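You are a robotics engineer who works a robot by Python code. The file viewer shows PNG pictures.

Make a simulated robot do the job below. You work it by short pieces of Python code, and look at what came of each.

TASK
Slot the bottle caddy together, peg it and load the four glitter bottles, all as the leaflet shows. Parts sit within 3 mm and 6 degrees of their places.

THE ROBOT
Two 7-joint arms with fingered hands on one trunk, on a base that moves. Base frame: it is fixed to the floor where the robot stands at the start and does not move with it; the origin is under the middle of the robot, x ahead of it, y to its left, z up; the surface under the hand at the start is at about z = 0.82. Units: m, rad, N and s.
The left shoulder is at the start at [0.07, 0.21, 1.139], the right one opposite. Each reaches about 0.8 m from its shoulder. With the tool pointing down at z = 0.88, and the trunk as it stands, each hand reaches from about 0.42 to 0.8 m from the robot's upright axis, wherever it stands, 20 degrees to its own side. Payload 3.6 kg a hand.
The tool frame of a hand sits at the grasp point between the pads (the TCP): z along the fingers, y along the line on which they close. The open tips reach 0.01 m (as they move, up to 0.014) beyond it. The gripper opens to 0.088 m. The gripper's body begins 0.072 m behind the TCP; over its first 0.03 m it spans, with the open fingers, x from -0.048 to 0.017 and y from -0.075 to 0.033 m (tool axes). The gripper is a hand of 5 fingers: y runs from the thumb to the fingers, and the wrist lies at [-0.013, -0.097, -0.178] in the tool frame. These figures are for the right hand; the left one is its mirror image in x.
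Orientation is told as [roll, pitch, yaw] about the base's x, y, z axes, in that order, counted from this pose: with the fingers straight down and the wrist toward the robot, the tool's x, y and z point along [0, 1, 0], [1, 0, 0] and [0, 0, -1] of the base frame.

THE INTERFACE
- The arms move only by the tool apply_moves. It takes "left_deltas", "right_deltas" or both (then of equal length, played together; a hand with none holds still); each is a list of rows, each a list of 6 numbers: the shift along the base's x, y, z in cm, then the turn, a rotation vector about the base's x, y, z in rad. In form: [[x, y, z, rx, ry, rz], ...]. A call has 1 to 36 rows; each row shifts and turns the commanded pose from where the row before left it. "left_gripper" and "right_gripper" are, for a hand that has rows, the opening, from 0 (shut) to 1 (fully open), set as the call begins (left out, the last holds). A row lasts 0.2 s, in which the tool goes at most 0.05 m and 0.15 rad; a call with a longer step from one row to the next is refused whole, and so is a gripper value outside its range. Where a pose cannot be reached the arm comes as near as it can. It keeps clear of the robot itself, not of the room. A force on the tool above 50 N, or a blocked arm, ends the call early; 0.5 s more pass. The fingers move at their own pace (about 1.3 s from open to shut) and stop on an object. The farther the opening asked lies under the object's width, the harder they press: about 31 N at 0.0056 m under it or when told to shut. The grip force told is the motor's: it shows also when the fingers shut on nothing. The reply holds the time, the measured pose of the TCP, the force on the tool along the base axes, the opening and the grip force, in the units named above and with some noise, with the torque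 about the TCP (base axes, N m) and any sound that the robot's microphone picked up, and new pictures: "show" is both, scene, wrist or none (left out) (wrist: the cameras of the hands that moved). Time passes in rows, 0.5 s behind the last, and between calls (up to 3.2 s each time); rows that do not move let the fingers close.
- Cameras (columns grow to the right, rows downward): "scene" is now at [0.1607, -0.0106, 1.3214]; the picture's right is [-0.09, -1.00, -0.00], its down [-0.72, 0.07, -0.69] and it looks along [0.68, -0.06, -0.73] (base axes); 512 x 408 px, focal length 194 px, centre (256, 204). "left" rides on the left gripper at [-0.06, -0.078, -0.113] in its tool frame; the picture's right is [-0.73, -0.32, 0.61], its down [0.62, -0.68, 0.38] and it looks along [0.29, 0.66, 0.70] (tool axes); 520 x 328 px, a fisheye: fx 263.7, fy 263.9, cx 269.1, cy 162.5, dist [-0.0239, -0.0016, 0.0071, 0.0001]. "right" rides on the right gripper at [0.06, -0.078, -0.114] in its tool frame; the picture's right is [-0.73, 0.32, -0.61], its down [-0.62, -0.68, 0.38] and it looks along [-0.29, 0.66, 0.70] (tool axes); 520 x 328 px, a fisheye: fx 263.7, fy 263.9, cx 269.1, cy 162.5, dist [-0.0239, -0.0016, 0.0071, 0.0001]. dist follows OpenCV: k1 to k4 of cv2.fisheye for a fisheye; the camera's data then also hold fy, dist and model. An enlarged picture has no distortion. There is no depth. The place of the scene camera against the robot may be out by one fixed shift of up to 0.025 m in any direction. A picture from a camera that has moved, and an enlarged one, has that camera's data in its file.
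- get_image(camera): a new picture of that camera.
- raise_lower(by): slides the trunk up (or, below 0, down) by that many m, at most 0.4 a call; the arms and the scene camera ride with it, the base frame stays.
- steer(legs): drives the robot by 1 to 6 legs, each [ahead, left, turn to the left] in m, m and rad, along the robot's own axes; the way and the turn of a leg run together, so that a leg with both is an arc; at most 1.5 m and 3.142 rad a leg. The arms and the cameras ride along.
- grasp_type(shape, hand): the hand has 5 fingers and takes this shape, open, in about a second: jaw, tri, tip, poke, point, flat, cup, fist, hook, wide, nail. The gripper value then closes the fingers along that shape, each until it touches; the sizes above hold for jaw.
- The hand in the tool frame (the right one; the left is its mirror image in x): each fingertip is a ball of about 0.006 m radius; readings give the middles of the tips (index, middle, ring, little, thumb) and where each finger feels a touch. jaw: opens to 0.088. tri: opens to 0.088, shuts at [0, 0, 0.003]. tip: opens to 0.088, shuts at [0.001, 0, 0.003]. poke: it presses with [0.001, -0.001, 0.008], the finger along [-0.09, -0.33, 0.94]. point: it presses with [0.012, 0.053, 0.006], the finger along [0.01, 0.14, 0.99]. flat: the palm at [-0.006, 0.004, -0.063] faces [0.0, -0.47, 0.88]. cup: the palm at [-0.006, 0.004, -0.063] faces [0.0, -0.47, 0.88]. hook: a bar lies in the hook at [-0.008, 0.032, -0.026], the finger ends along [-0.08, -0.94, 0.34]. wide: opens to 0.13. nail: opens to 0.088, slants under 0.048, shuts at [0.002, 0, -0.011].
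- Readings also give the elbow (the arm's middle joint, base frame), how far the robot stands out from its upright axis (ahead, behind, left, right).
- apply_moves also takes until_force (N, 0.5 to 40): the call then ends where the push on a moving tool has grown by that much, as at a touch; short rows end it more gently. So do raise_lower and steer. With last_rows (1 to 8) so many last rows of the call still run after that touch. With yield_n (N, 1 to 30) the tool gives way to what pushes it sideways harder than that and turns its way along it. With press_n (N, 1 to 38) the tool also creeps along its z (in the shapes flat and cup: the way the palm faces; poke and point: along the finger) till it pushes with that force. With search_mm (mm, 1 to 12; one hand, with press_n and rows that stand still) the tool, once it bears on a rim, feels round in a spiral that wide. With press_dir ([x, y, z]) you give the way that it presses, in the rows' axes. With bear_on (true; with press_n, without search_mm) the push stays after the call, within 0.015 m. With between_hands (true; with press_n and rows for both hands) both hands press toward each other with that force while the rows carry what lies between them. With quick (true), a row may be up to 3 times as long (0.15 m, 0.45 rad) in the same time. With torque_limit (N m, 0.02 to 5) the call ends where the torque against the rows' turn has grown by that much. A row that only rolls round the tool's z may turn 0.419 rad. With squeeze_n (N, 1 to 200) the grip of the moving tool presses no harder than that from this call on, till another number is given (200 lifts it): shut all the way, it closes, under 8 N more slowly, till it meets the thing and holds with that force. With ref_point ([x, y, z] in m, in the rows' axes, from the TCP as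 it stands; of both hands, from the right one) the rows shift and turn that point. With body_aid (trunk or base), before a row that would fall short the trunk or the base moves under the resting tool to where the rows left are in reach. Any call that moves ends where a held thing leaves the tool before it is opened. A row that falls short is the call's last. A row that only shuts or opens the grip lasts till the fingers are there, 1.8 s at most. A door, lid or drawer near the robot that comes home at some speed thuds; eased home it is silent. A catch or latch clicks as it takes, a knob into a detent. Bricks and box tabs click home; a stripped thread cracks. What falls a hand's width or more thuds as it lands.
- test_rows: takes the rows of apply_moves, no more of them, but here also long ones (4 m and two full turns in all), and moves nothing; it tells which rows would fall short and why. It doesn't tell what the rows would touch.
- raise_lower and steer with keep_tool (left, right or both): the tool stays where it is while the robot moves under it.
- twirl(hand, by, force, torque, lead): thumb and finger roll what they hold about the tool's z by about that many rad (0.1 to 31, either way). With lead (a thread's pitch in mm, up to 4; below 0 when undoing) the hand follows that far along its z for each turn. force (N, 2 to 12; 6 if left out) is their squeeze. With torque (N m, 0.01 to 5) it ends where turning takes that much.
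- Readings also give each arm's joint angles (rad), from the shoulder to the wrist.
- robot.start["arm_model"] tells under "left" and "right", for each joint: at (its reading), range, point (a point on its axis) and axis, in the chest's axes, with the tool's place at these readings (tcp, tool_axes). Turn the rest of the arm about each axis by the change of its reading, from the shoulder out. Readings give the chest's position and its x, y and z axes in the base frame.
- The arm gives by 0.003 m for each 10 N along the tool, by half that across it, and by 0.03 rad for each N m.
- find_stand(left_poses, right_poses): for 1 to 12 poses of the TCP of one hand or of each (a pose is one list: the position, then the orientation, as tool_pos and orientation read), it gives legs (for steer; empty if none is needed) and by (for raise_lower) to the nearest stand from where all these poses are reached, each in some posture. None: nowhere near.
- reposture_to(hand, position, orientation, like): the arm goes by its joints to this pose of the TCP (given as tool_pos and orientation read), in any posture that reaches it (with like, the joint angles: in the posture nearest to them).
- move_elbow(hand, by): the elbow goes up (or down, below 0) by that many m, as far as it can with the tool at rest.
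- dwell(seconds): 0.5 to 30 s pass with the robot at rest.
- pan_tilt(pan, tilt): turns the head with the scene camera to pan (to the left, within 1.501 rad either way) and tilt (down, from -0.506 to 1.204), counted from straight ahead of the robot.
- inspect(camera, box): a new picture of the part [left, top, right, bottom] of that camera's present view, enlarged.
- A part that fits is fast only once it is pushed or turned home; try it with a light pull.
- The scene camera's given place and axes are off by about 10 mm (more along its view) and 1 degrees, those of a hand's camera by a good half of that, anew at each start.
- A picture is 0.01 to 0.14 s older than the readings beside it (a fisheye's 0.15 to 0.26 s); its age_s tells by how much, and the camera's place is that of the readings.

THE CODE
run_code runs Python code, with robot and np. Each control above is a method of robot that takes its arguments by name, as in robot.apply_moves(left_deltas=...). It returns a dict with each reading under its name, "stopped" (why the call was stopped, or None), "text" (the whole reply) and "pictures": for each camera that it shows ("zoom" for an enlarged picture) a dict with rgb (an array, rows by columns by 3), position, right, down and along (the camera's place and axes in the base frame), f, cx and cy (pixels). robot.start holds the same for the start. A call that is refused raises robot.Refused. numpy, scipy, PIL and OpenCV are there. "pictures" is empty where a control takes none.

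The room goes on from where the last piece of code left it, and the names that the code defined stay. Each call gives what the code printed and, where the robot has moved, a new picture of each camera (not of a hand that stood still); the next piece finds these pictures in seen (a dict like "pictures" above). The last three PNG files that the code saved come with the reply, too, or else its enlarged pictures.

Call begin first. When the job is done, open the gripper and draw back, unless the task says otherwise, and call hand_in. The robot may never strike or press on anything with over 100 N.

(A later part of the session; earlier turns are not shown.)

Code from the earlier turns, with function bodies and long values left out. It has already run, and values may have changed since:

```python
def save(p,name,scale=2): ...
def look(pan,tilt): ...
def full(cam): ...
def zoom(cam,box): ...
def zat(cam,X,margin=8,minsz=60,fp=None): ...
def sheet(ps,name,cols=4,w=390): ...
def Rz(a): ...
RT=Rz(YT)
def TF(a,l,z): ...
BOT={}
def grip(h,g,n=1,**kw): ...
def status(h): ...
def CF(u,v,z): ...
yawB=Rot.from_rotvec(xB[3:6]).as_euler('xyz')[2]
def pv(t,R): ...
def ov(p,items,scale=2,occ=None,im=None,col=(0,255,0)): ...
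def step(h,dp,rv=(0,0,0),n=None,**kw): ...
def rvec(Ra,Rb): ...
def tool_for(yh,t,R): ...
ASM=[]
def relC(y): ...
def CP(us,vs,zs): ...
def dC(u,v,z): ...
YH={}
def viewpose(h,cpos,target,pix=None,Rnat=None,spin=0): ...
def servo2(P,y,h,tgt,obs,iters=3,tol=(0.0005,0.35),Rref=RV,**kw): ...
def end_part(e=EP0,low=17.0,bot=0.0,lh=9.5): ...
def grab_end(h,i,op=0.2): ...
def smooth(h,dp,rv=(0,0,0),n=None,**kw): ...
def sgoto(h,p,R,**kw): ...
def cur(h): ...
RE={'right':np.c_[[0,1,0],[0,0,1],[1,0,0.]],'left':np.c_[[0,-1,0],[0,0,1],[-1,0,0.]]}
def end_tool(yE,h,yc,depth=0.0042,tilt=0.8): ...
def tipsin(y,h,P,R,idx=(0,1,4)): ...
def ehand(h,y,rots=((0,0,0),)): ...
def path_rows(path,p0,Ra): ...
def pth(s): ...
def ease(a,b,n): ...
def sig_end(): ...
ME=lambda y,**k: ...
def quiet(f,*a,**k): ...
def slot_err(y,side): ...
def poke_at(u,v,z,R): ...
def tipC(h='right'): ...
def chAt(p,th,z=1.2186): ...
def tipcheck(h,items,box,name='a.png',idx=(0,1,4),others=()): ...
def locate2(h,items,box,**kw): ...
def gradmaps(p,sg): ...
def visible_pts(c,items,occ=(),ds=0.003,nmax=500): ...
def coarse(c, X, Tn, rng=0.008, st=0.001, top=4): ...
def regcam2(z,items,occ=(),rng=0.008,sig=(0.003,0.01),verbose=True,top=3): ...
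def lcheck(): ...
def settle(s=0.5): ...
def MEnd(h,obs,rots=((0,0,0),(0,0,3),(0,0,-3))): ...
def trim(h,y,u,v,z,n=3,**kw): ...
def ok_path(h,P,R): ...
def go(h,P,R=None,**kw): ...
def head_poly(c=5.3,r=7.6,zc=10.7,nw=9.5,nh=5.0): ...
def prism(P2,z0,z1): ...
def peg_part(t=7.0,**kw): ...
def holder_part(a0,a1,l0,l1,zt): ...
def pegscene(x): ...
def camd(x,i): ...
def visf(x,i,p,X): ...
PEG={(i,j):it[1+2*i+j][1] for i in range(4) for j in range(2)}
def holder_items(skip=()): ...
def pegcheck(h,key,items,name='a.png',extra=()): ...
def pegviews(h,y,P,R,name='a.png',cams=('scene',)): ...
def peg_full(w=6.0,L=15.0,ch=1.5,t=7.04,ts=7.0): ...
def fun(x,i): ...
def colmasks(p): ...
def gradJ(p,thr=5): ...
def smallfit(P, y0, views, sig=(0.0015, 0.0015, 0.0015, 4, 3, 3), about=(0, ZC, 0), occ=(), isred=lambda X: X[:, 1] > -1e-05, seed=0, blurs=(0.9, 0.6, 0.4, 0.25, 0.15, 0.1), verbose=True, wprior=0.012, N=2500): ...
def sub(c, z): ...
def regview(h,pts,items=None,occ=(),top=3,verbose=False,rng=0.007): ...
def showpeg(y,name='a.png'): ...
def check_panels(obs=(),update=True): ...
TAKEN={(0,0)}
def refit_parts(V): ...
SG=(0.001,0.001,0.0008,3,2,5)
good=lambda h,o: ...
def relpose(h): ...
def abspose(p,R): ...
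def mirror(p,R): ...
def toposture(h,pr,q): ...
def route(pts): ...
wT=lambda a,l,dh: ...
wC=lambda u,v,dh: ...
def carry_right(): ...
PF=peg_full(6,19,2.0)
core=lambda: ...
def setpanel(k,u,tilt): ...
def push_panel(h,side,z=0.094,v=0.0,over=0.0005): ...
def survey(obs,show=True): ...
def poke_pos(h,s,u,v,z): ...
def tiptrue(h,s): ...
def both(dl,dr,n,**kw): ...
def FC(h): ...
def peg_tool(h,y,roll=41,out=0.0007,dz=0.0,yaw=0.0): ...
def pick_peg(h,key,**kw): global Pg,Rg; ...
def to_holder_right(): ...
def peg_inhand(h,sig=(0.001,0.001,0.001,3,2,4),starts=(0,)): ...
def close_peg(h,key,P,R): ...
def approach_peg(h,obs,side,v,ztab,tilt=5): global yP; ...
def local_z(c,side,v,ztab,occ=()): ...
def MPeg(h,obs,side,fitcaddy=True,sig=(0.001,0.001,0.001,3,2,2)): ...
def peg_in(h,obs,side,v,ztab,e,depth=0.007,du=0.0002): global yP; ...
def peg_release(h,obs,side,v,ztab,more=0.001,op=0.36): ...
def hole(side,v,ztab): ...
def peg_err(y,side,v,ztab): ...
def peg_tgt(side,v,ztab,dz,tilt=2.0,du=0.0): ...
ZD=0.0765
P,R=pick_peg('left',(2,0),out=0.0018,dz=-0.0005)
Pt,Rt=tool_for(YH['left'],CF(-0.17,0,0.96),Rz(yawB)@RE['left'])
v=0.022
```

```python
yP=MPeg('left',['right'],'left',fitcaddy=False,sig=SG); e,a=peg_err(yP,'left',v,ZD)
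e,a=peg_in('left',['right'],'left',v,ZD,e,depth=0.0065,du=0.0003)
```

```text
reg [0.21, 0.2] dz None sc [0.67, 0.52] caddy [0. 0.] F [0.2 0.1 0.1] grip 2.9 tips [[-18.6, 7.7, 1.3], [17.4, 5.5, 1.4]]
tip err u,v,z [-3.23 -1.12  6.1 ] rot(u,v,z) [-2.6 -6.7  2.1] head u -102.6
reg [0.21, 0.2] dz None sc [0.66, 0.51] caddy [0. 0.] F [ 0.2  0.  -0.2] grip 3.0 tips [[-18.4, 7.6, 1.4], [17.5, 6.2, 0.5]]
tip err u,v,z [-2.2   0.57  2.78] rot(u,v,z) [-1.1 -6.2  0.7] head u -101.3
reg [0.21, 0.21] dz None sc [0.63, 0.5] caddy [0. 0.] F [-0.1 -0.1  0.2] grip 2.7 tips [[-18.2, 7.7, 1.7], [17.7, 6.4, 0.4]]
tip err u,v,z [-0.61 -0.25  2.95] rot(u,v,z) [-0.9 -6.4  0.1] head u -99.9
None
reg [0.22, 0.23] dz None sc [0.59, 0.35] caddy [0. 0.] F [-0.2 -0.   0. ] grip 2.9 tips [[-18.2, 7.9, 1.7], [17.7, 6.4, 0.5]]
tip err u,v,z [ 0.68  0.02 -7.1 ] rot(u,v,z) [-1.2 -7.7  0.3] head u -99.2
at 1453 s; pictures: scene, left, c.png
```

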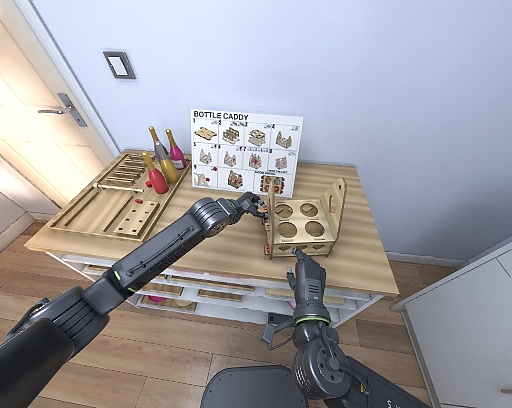

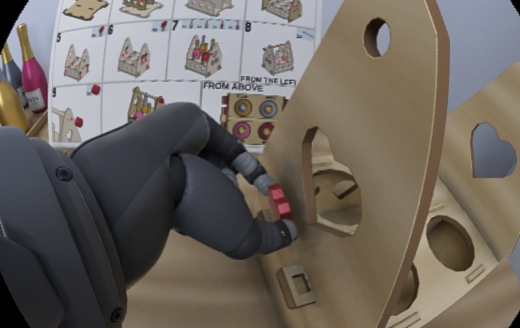

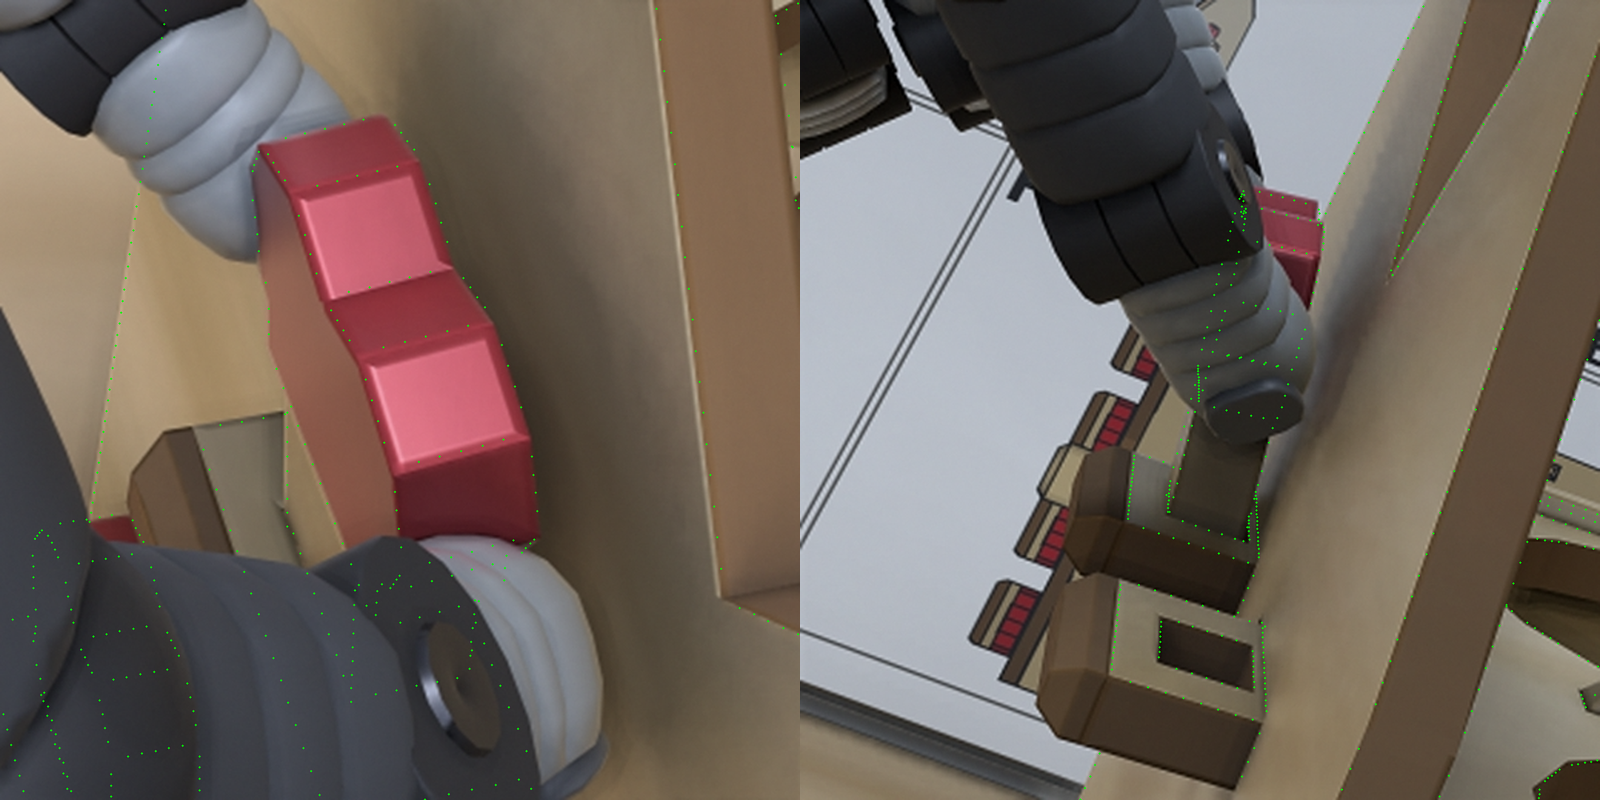

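```python
grip('left',0.22,n=2); y=peg_release('left',['right'],'left',v,ZD,more=0,op=0.35)
```

```text
smallfit d [-0.19 -0.57  0.62] [ 0.3 -0.6 -0. ] score [0.86, 0.61]
peg uvz [-95.97  22.2   76.23] rot(u,v,z) [ 0.02 -0.26 -0.6 ]
at 1459 s; pictures: scene, left, a.png
```

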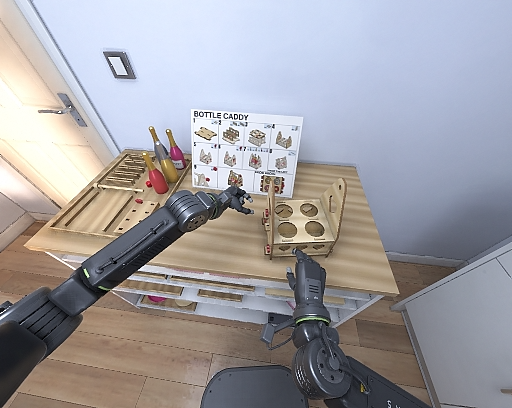

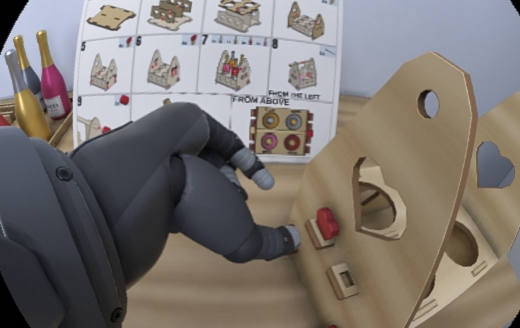

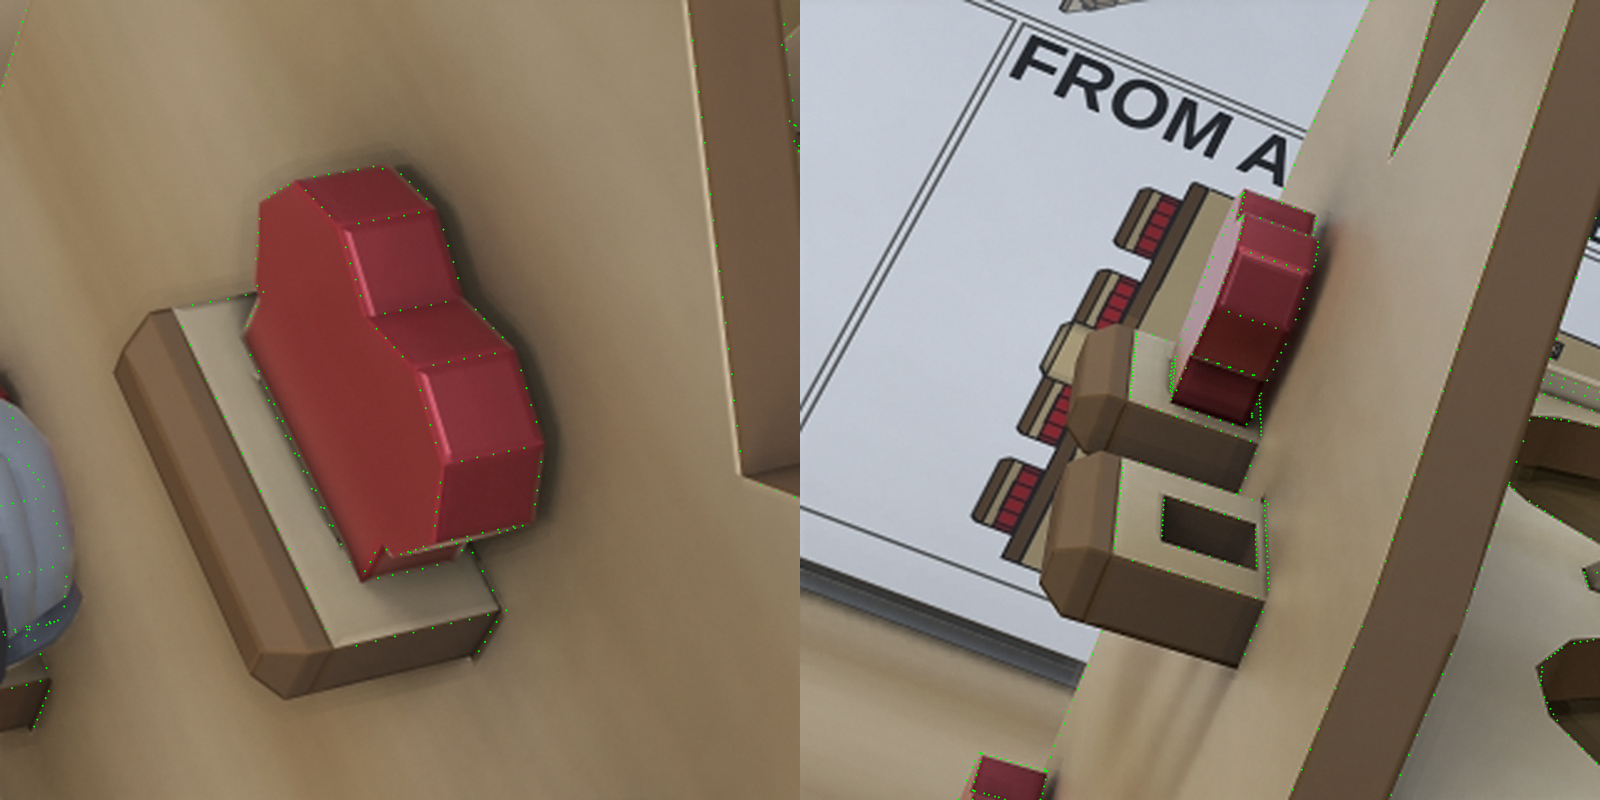

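```python
ASM.append((PF,pv([-0.0958,0.022,0.0763],RE['left'])))
step('left',dC(-0.04,-0.02,0.02),n=4)
look(0.45,0.8)
Pg,Rg=peg_tool('left',PEG[(3,0)],out=0.0018,dz=-0.0005)
# intermediate away from the bottles
Pm=TF(-0.03,-0.25,0.96); go('left',Pm,Rg,quiet=True)
P,R=pick_peg('left',(3,0),out=0.0018,dz=-0.0005); status('left')
```

```text
med 0.24 err [ 1.2  1.3 29.3] [0.28 0.42 0.03] tips in peg [[-25.9, 40.0, 1.3], [23.3, 39.7, 0.9]]
med 0.27 err [ 1.6  2.8 11. ] [-0.03 -0.72 -0.  ] tips in peg [[-27.4, 21.7, 0.8], [21.9, 21.6, 0.4]]
Traceback (most recent call last):
  File "code215", line 7, in <module>
    P,R=pick_peg('left',(3,0),out=0.0018,dz=-0.0005); status('left')
        ~~~~~~~~^^^^^^^^^^^^^^^^^^^^^^^^^^^^^^^^^^^^
  File "code191", line 18, in pick_peg
    assert np.linalg.norm((P-Pg)[:2])<0.003
           ^^^^^^^^^^^^^^^^^^^^^^^^^^^^^^^^
AssertionError
at 1470 s; pictures: scene, left, 2817_zoom.png, 2821_zoom.png
```

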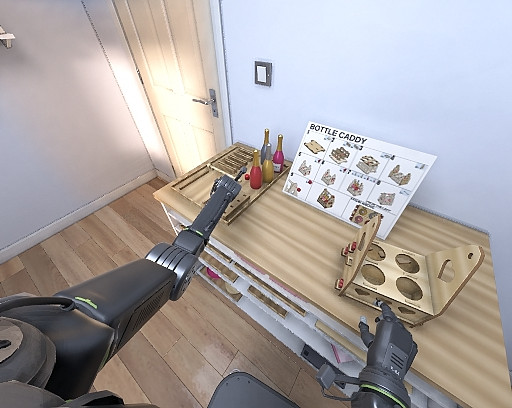

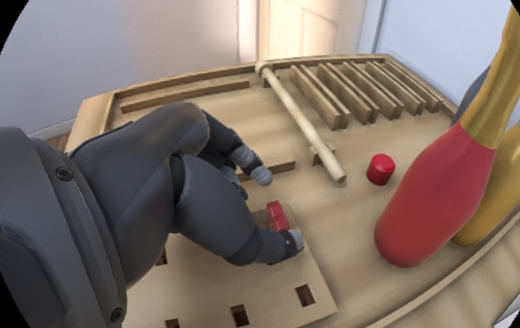

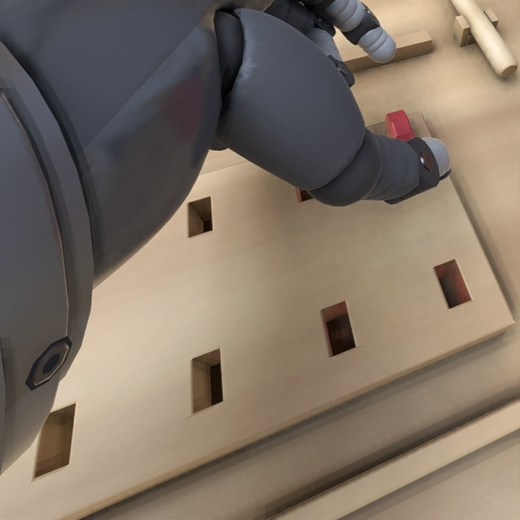

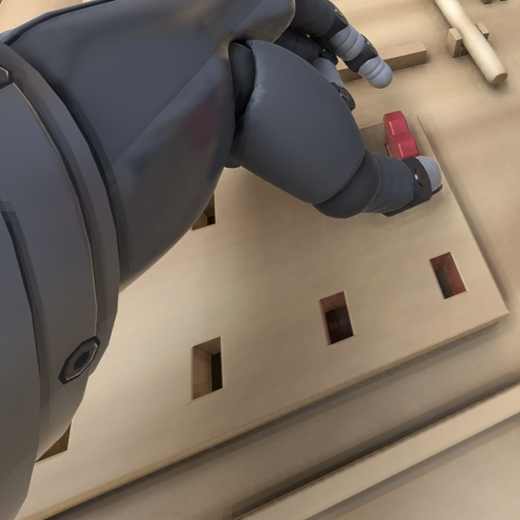

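```python
h='left'; key=(3,0); items=holder_items(TAKEN)
P,R=pegcheck(h,key,items)
step(h,Pg+[0,0,0.009]-P,rvec(R,Rg),n=3); P,R=pegcheck(h,key,items)
assert np.linalg.norm((P-Pg)[:2])<0.003
r=step(h,Pg-P,n=5,until_force=3); assert not r['stopped'],r['stopped']
P,R=pegcheck(h,key,items)
for k in range(3):
    if np.abs((P-Pg)@RT*[1.3,0.5,1]).max()<0.0006: break
    step(h,Pg-P,n=2); P,R=pegcheck(h,key,items)
pegviews(h,PEG[key],P,R); status(h)
```

```text
med 0.26 err [ 0.7  1.  14.1] [-0.04 -0.49 -0.01] tips in peg [[-25.6, 24.8, 1.7], [23.7, 24.7, 1.3]]
med 0.23 err [-0.1  0.2  8.7] [-0.74  0.19 -0.  ] tips in peg [[-24.7, 19.0, 2.5], [24.6, 19.5, 2.2]]
med 0.26 err [ 0.1  0.7 -0.3] [-1.29  0.35 -0.02] tips in peg [[-25.2, 9.8, 2.3], [24.1, 10.8, 2.0]]
left pos [0.6474 0.0697 0.857 ] ori [-41.2   0.5  99.1] F [0.14, -0.21, -0.18] T [0.0, -0.04, -0.01] gap 0.037 grip 0.1 touch None
at 1474 s; pictures: scene, left, a.png
```

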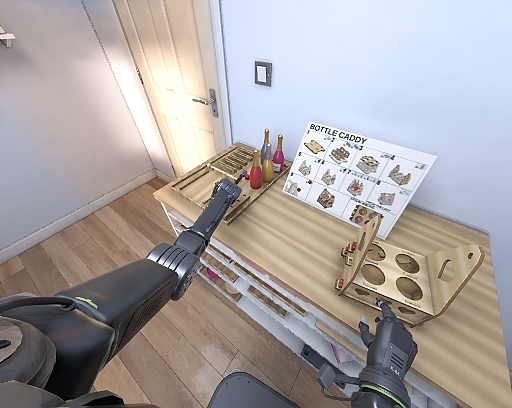

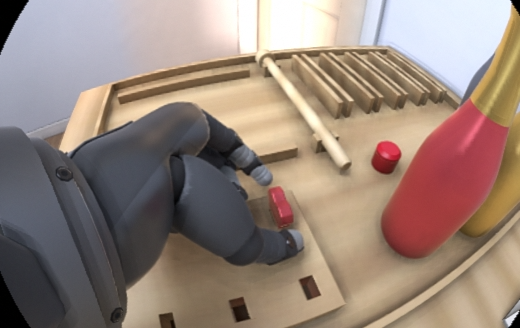

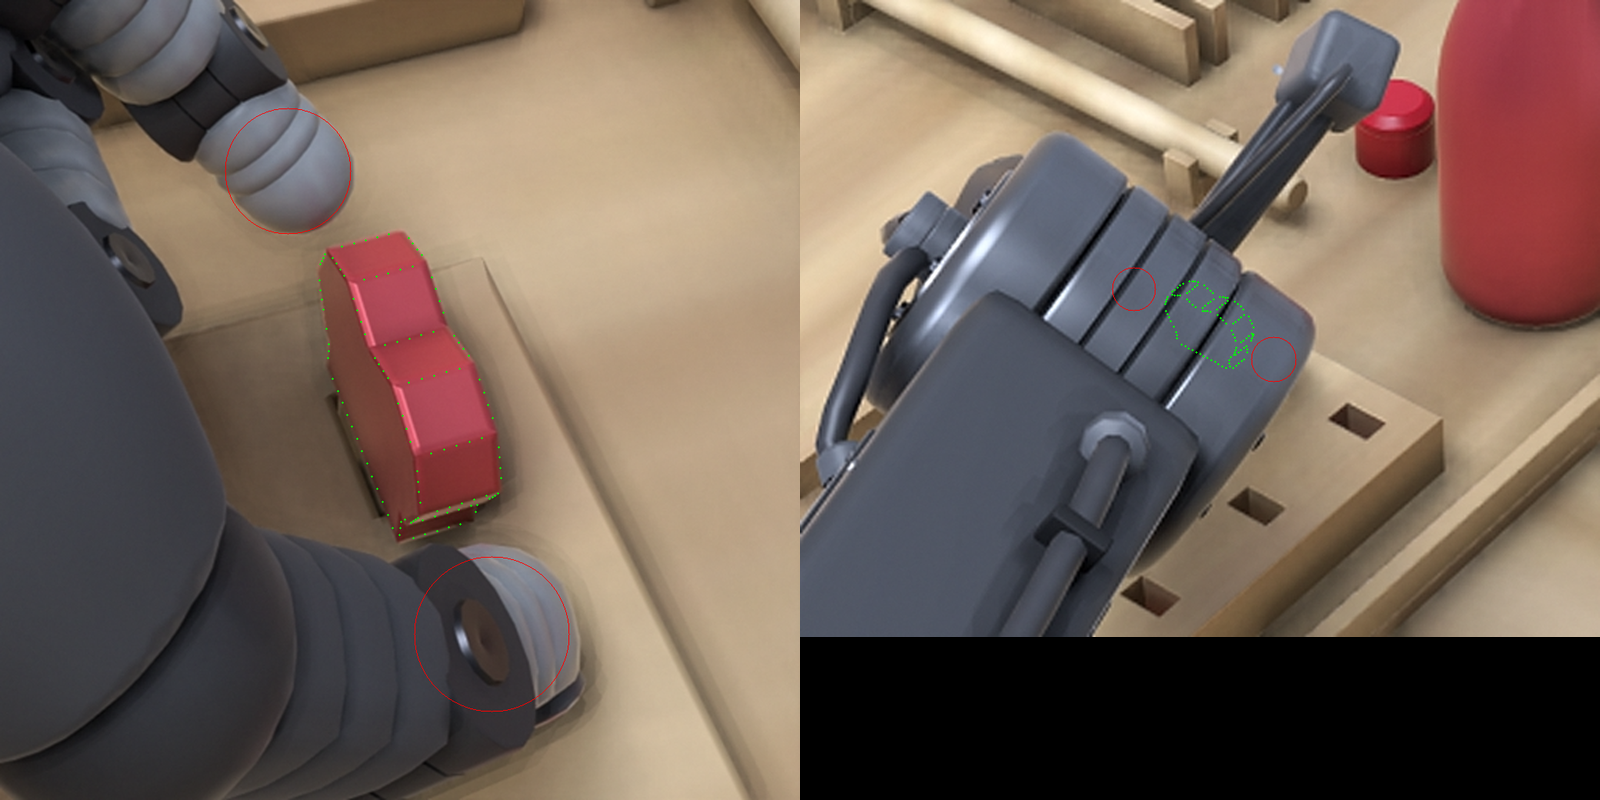

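```python
close_peg('left',(3,0),P,R)
```

```text
left pos [0.6474 0.0697 0.857 ] ori [-41.2   0.5  99.1] F [-0.15, -0.07, 0.39] T [0.02, 0.01, 0.01] gap 0.0236 grip 3.4 touch [[-0.0011, 0.0114, 0.002], None, None, None, [-0.0008, -0.0135, 0.0018]]
score 0.62 balls in peg [[-15.4, 9.2, 2.2], [16.6, 9.2, 1.7]] gap 0.0227 grip 4.3
at 1481 s; pictures: scene, left, b.png
```

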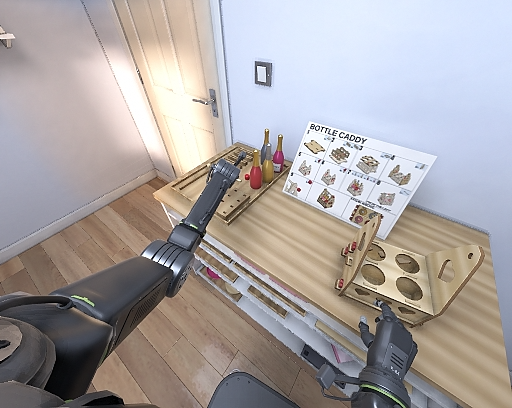

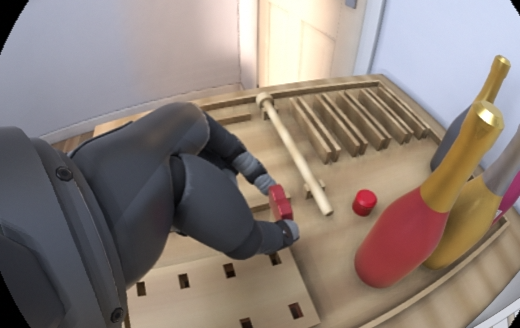

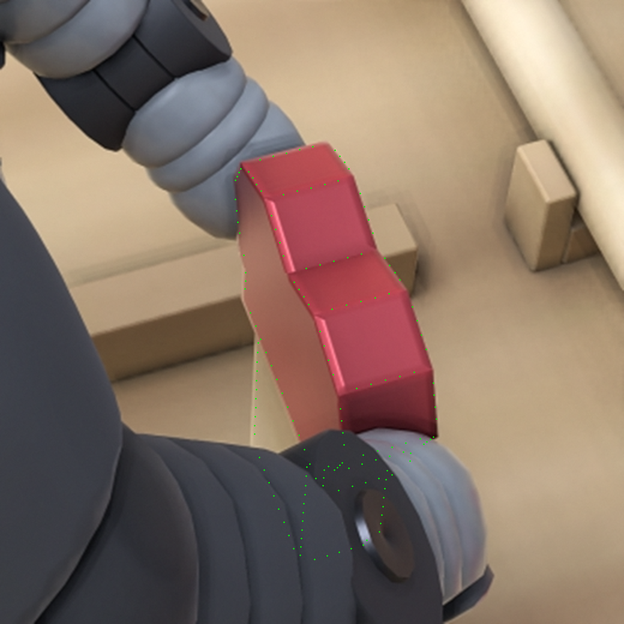

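```python
smooth('left',RT@np.array([-0.04,-0.03,0.02]),n=6)
Pt,Rt=tool_for(YH['left'],CF(-0.17,-0.02,0.96),Rz(yawB)@RE['left']); print(ok_path('left',Pt,Rt)[0]); sgoto('left',Pt,Rt,n=28)
look(-0.05,0.85); settle(0.5)
v=-0.022; TAB=(v,ZD); e,a=approach_peg('left',['right'],'left',v,ZD,tilt=6)
```

```text
True
left err [-1.  -2.  -0.4] 0.22 q [0.368, 0.339, -0.503, 1.986, 0.546, -1.183, 0.951]
left err [-0.1  1.9 -0.6] 0.35 q [0.337, 0.241, -0.538, 1.92, 0.504, -1.075, 0.97]
score 0.68 balls in peg [[-14.8, 9.1, 2.6], [17.2, 8.4, 2.2]] gap 0.0203 grip 3.7
reg [0.21, 0.21] dz None sc [0.68, 0.61] caddy [ 0. -0.] F [ 0.1 -0.1  0. ] grip 3.7 tips [[-18.2, 7.2, 2.0], [17.8, 6.3, 1.5]]
reg [0.22, 0.21] dz None sc [0.68, 0.64] caddy [0. 0.] F [ 0.1 -0.1  0. ] grip 3.7 tips [[-18.5, 7.0, 1.9], [17.5, 5.7, 1.3]]
tip err u,v,z [-26.67  -0.8   18.21] rot(u,v,z) [-2.3 -5.2 -0.2] head u -125.3
reg [0.21, 0.21] dz None sc [0.69, 0.53] caddy [0. 0.] F [ 0.2 -0.1 -0. ] grip 4.1 tips [[-18.5, 7.0, 2.0], [17.5, 5.7, 1.4]]
tip err u,v,z [-4.08 -0.    5.84] rot(u,v,z) [ 0.2 -5.8 -0.1] head u -103.0
at 1497 s; pictures: scene, left, b.png, a.png
```

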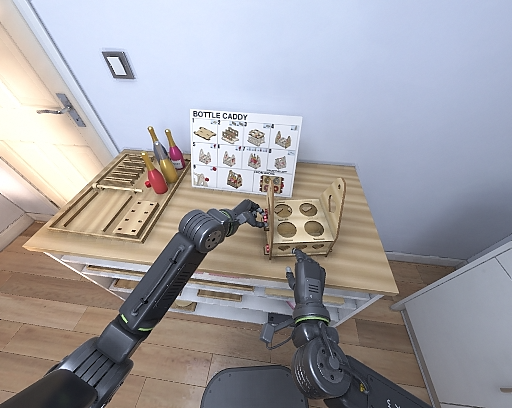

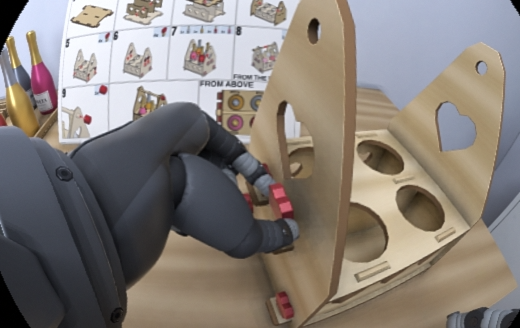

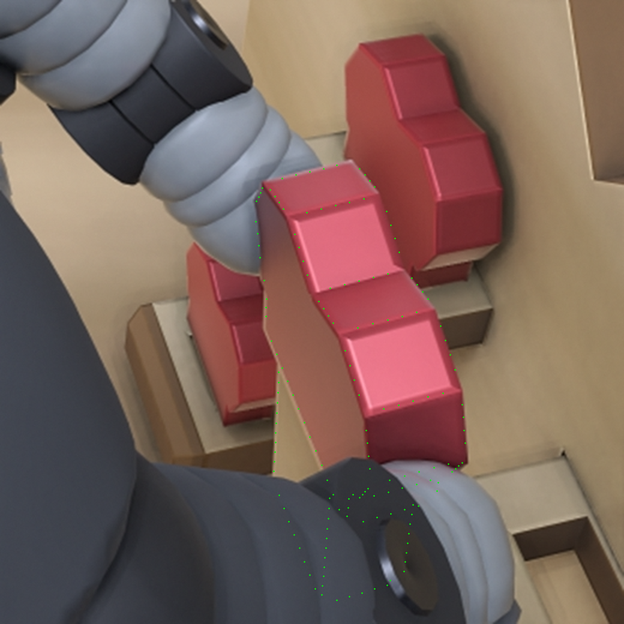

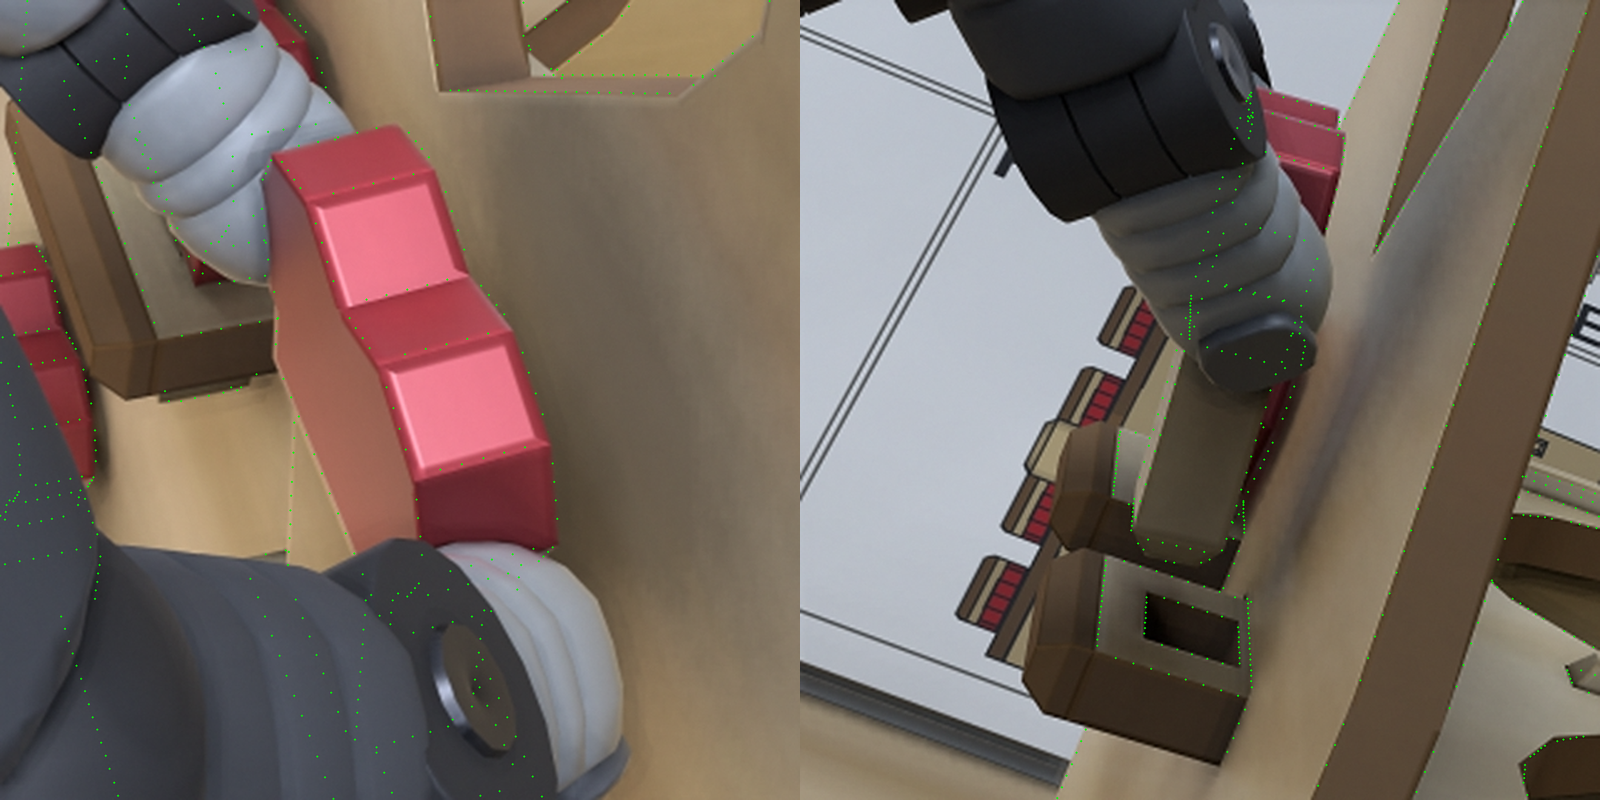

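```python
e,a=peg_in('left',['right'],'left',v,ZD,e,depth=0.006,du=0.0003)
```

```text
reg [0.2, 0.21] dz None sc [0.7, 0.52] caddy [0. 0.] F [-0.3 -0.   0.2] grip 3.3 tips [[-18.4, 6.9, 1.9], [17.6, 5.8, 1.4]]
tip err u,v,z [-0.46  0.08  3.22] rot(u,v,z) [ 0.5 -5.9  0.1] head u -99.4
None
reg [0.2, 0.21] dz None sc [0.63, 0.38] caddy [0. 0.] F [ 0.   0.  -0.2] grip 3.7 tips [[-18.7, 7.4, 2.1], [17.3, 5.3, 1.4]]
tip err u,v,z [ 0.54 -1.03 -6.46] rot(u,v,z) [-1.1 -7.6 -0.3] head u -99.3
at 1502 s; pictures: scene, left, c.png
```

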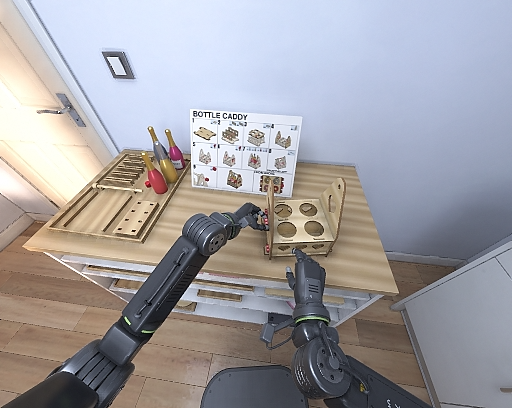

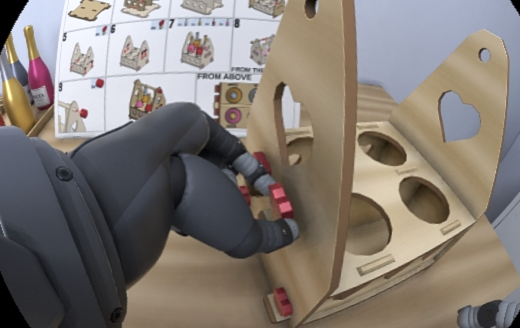

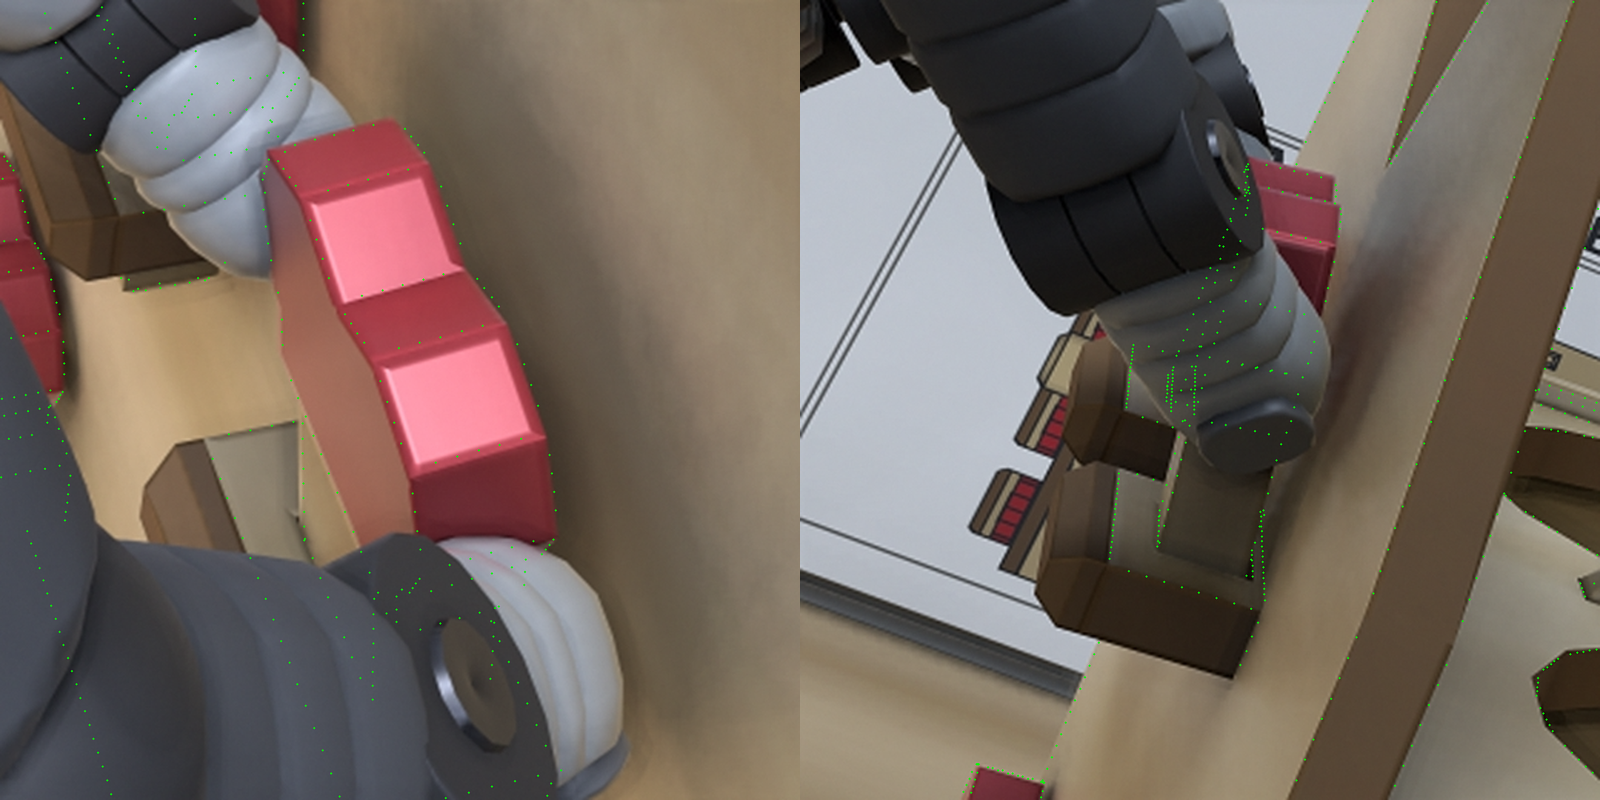

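```python
grip('left',0.22,n=2); y=peg_release('left',['right'],'left',v,ZD,more=0,op=0.35)
```

```text
smallfit d [-0.02 -0.49  0.1 ] [ 0.   0.  -0.2] score [0.87, 0.9]
peg uvz [-95.5  -21.94  76.31] rot(u,v,z) [ 0.19 -0.    0.01]
at 1509 s; pictures: scene, left, a.png
```

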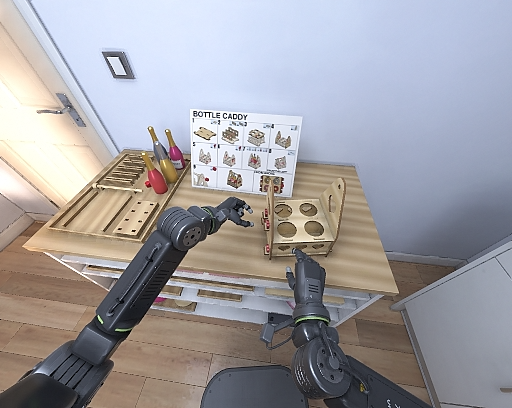

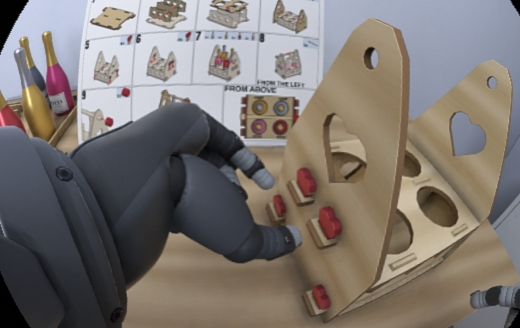

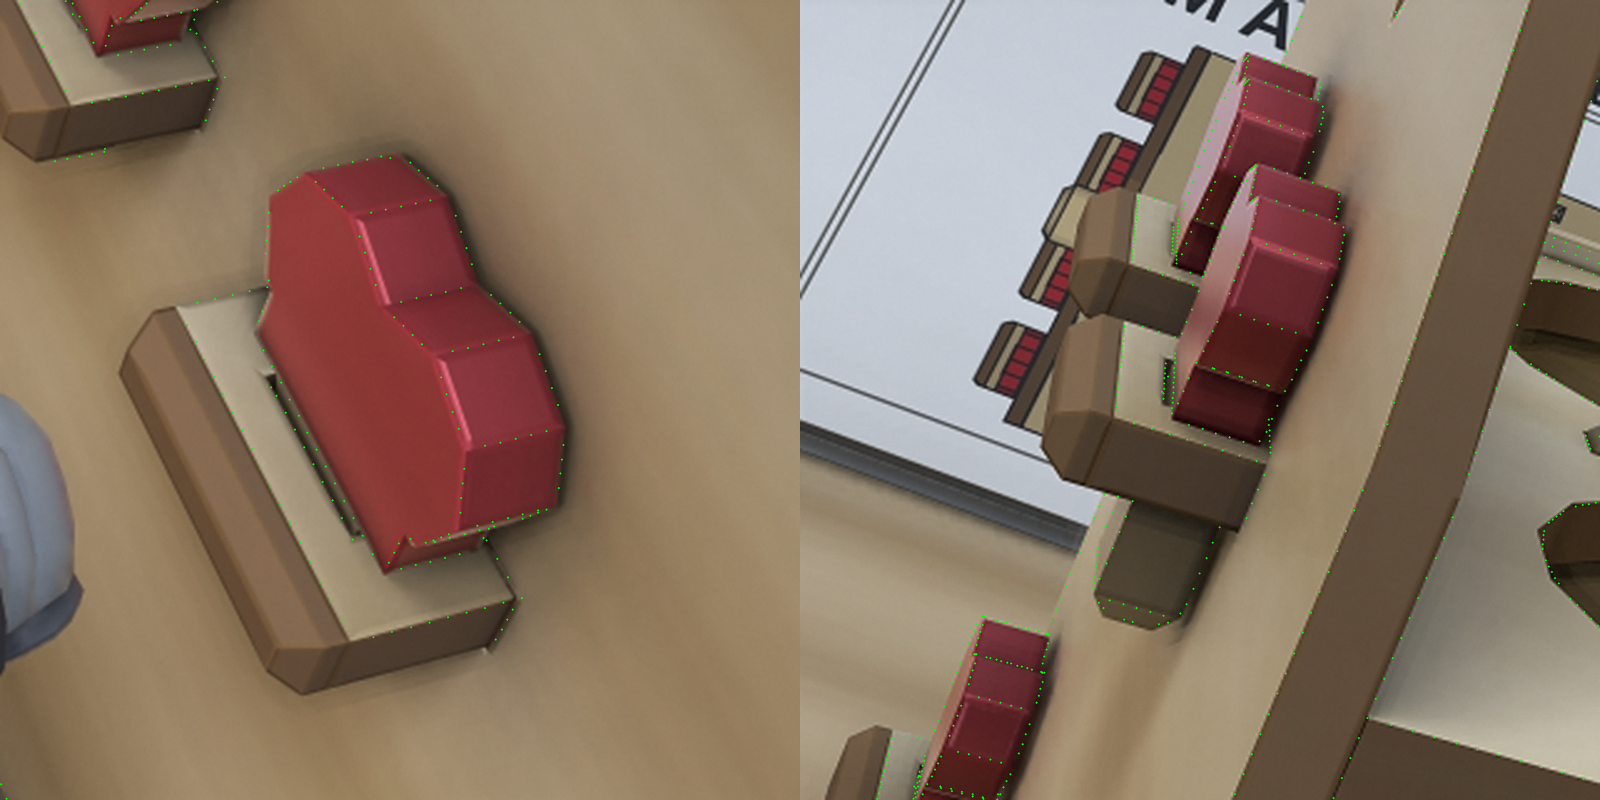

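```python
ASM.append((PF,pv([-0.0955,-0.022,0.0763],RE['left'])))
step('left',dC(-0.08,-0.10,0.02),n=8); settle(0.5)
look(0.0,0.6)
p=full('scene'); save(p['rgb'] if isinstance(p,dict) else p,'a.png',2)
print(BOT)
```

```text
{'grey': array([0.9112, 0.1442, 1.0067]), 'pink': array([0.911 , 0.065 , 1.0073]), 'gold': array([0.8212, 0.0456, 1.0067]), 'red': array([0.7502, 0.0494, 1.0068])}
at 1512 s; pictures: scene, left, a.png
```

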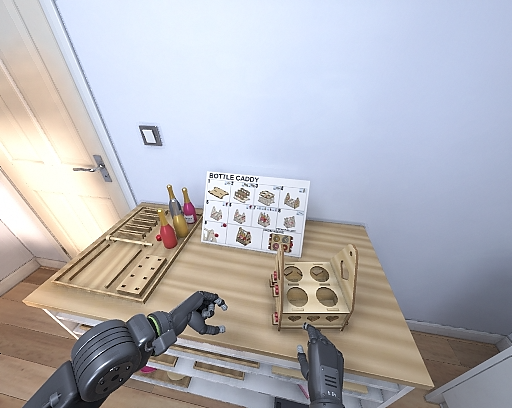

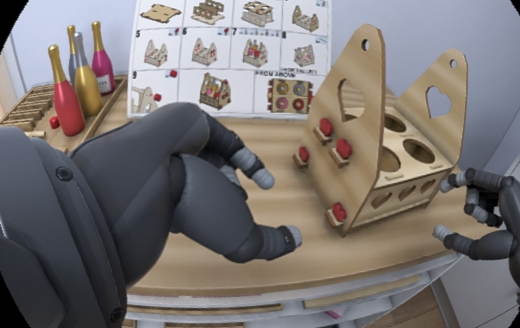

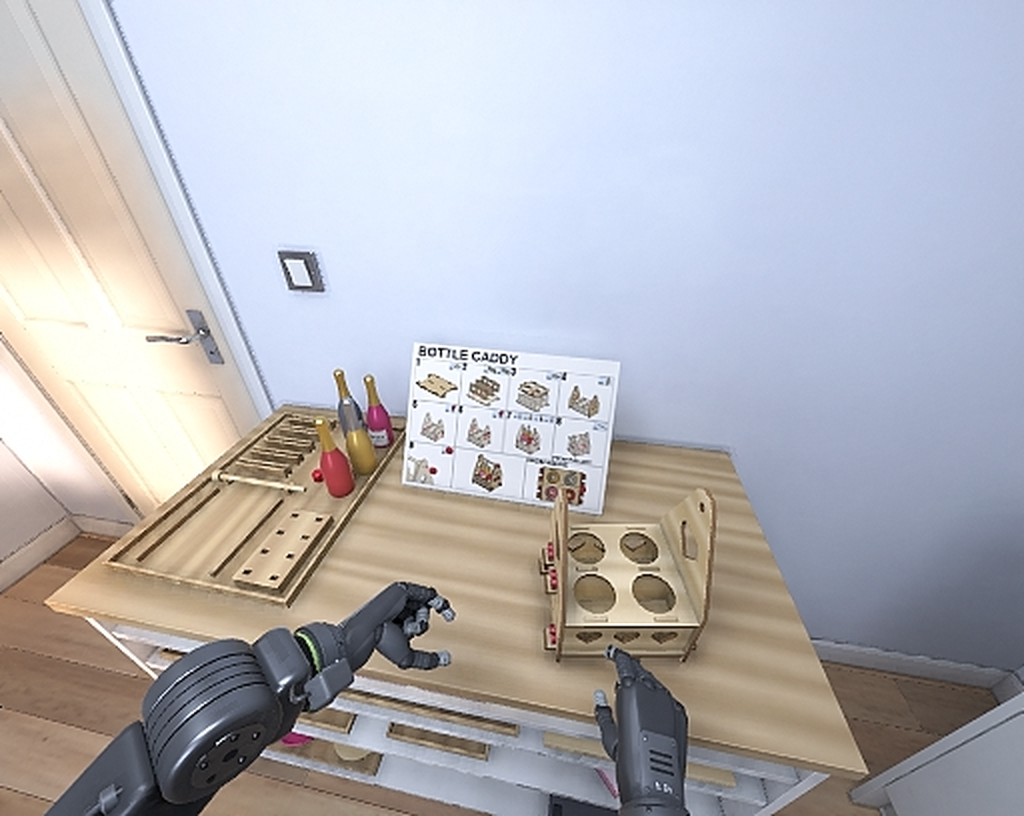

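```python
zs=[zoom('left',b) for b in [(236,30,286,75),(282,32,334,78),(128,68,186,118),(186,66,246,116),(250,66,318,118),(40,15,125,140)]]
sheet(zs,'a.png',3,620)
zs=[zoom('scene',b) for b in [(250,203,282,232),(277,207,308,236),(200,220,230,248),(228,222,260,250),(260,226,300,256),(150,180,205,252)]]
sheet(zs,'b.png',3,620)
```

```text
at 1512 s; pictures: a.png, b.png
```

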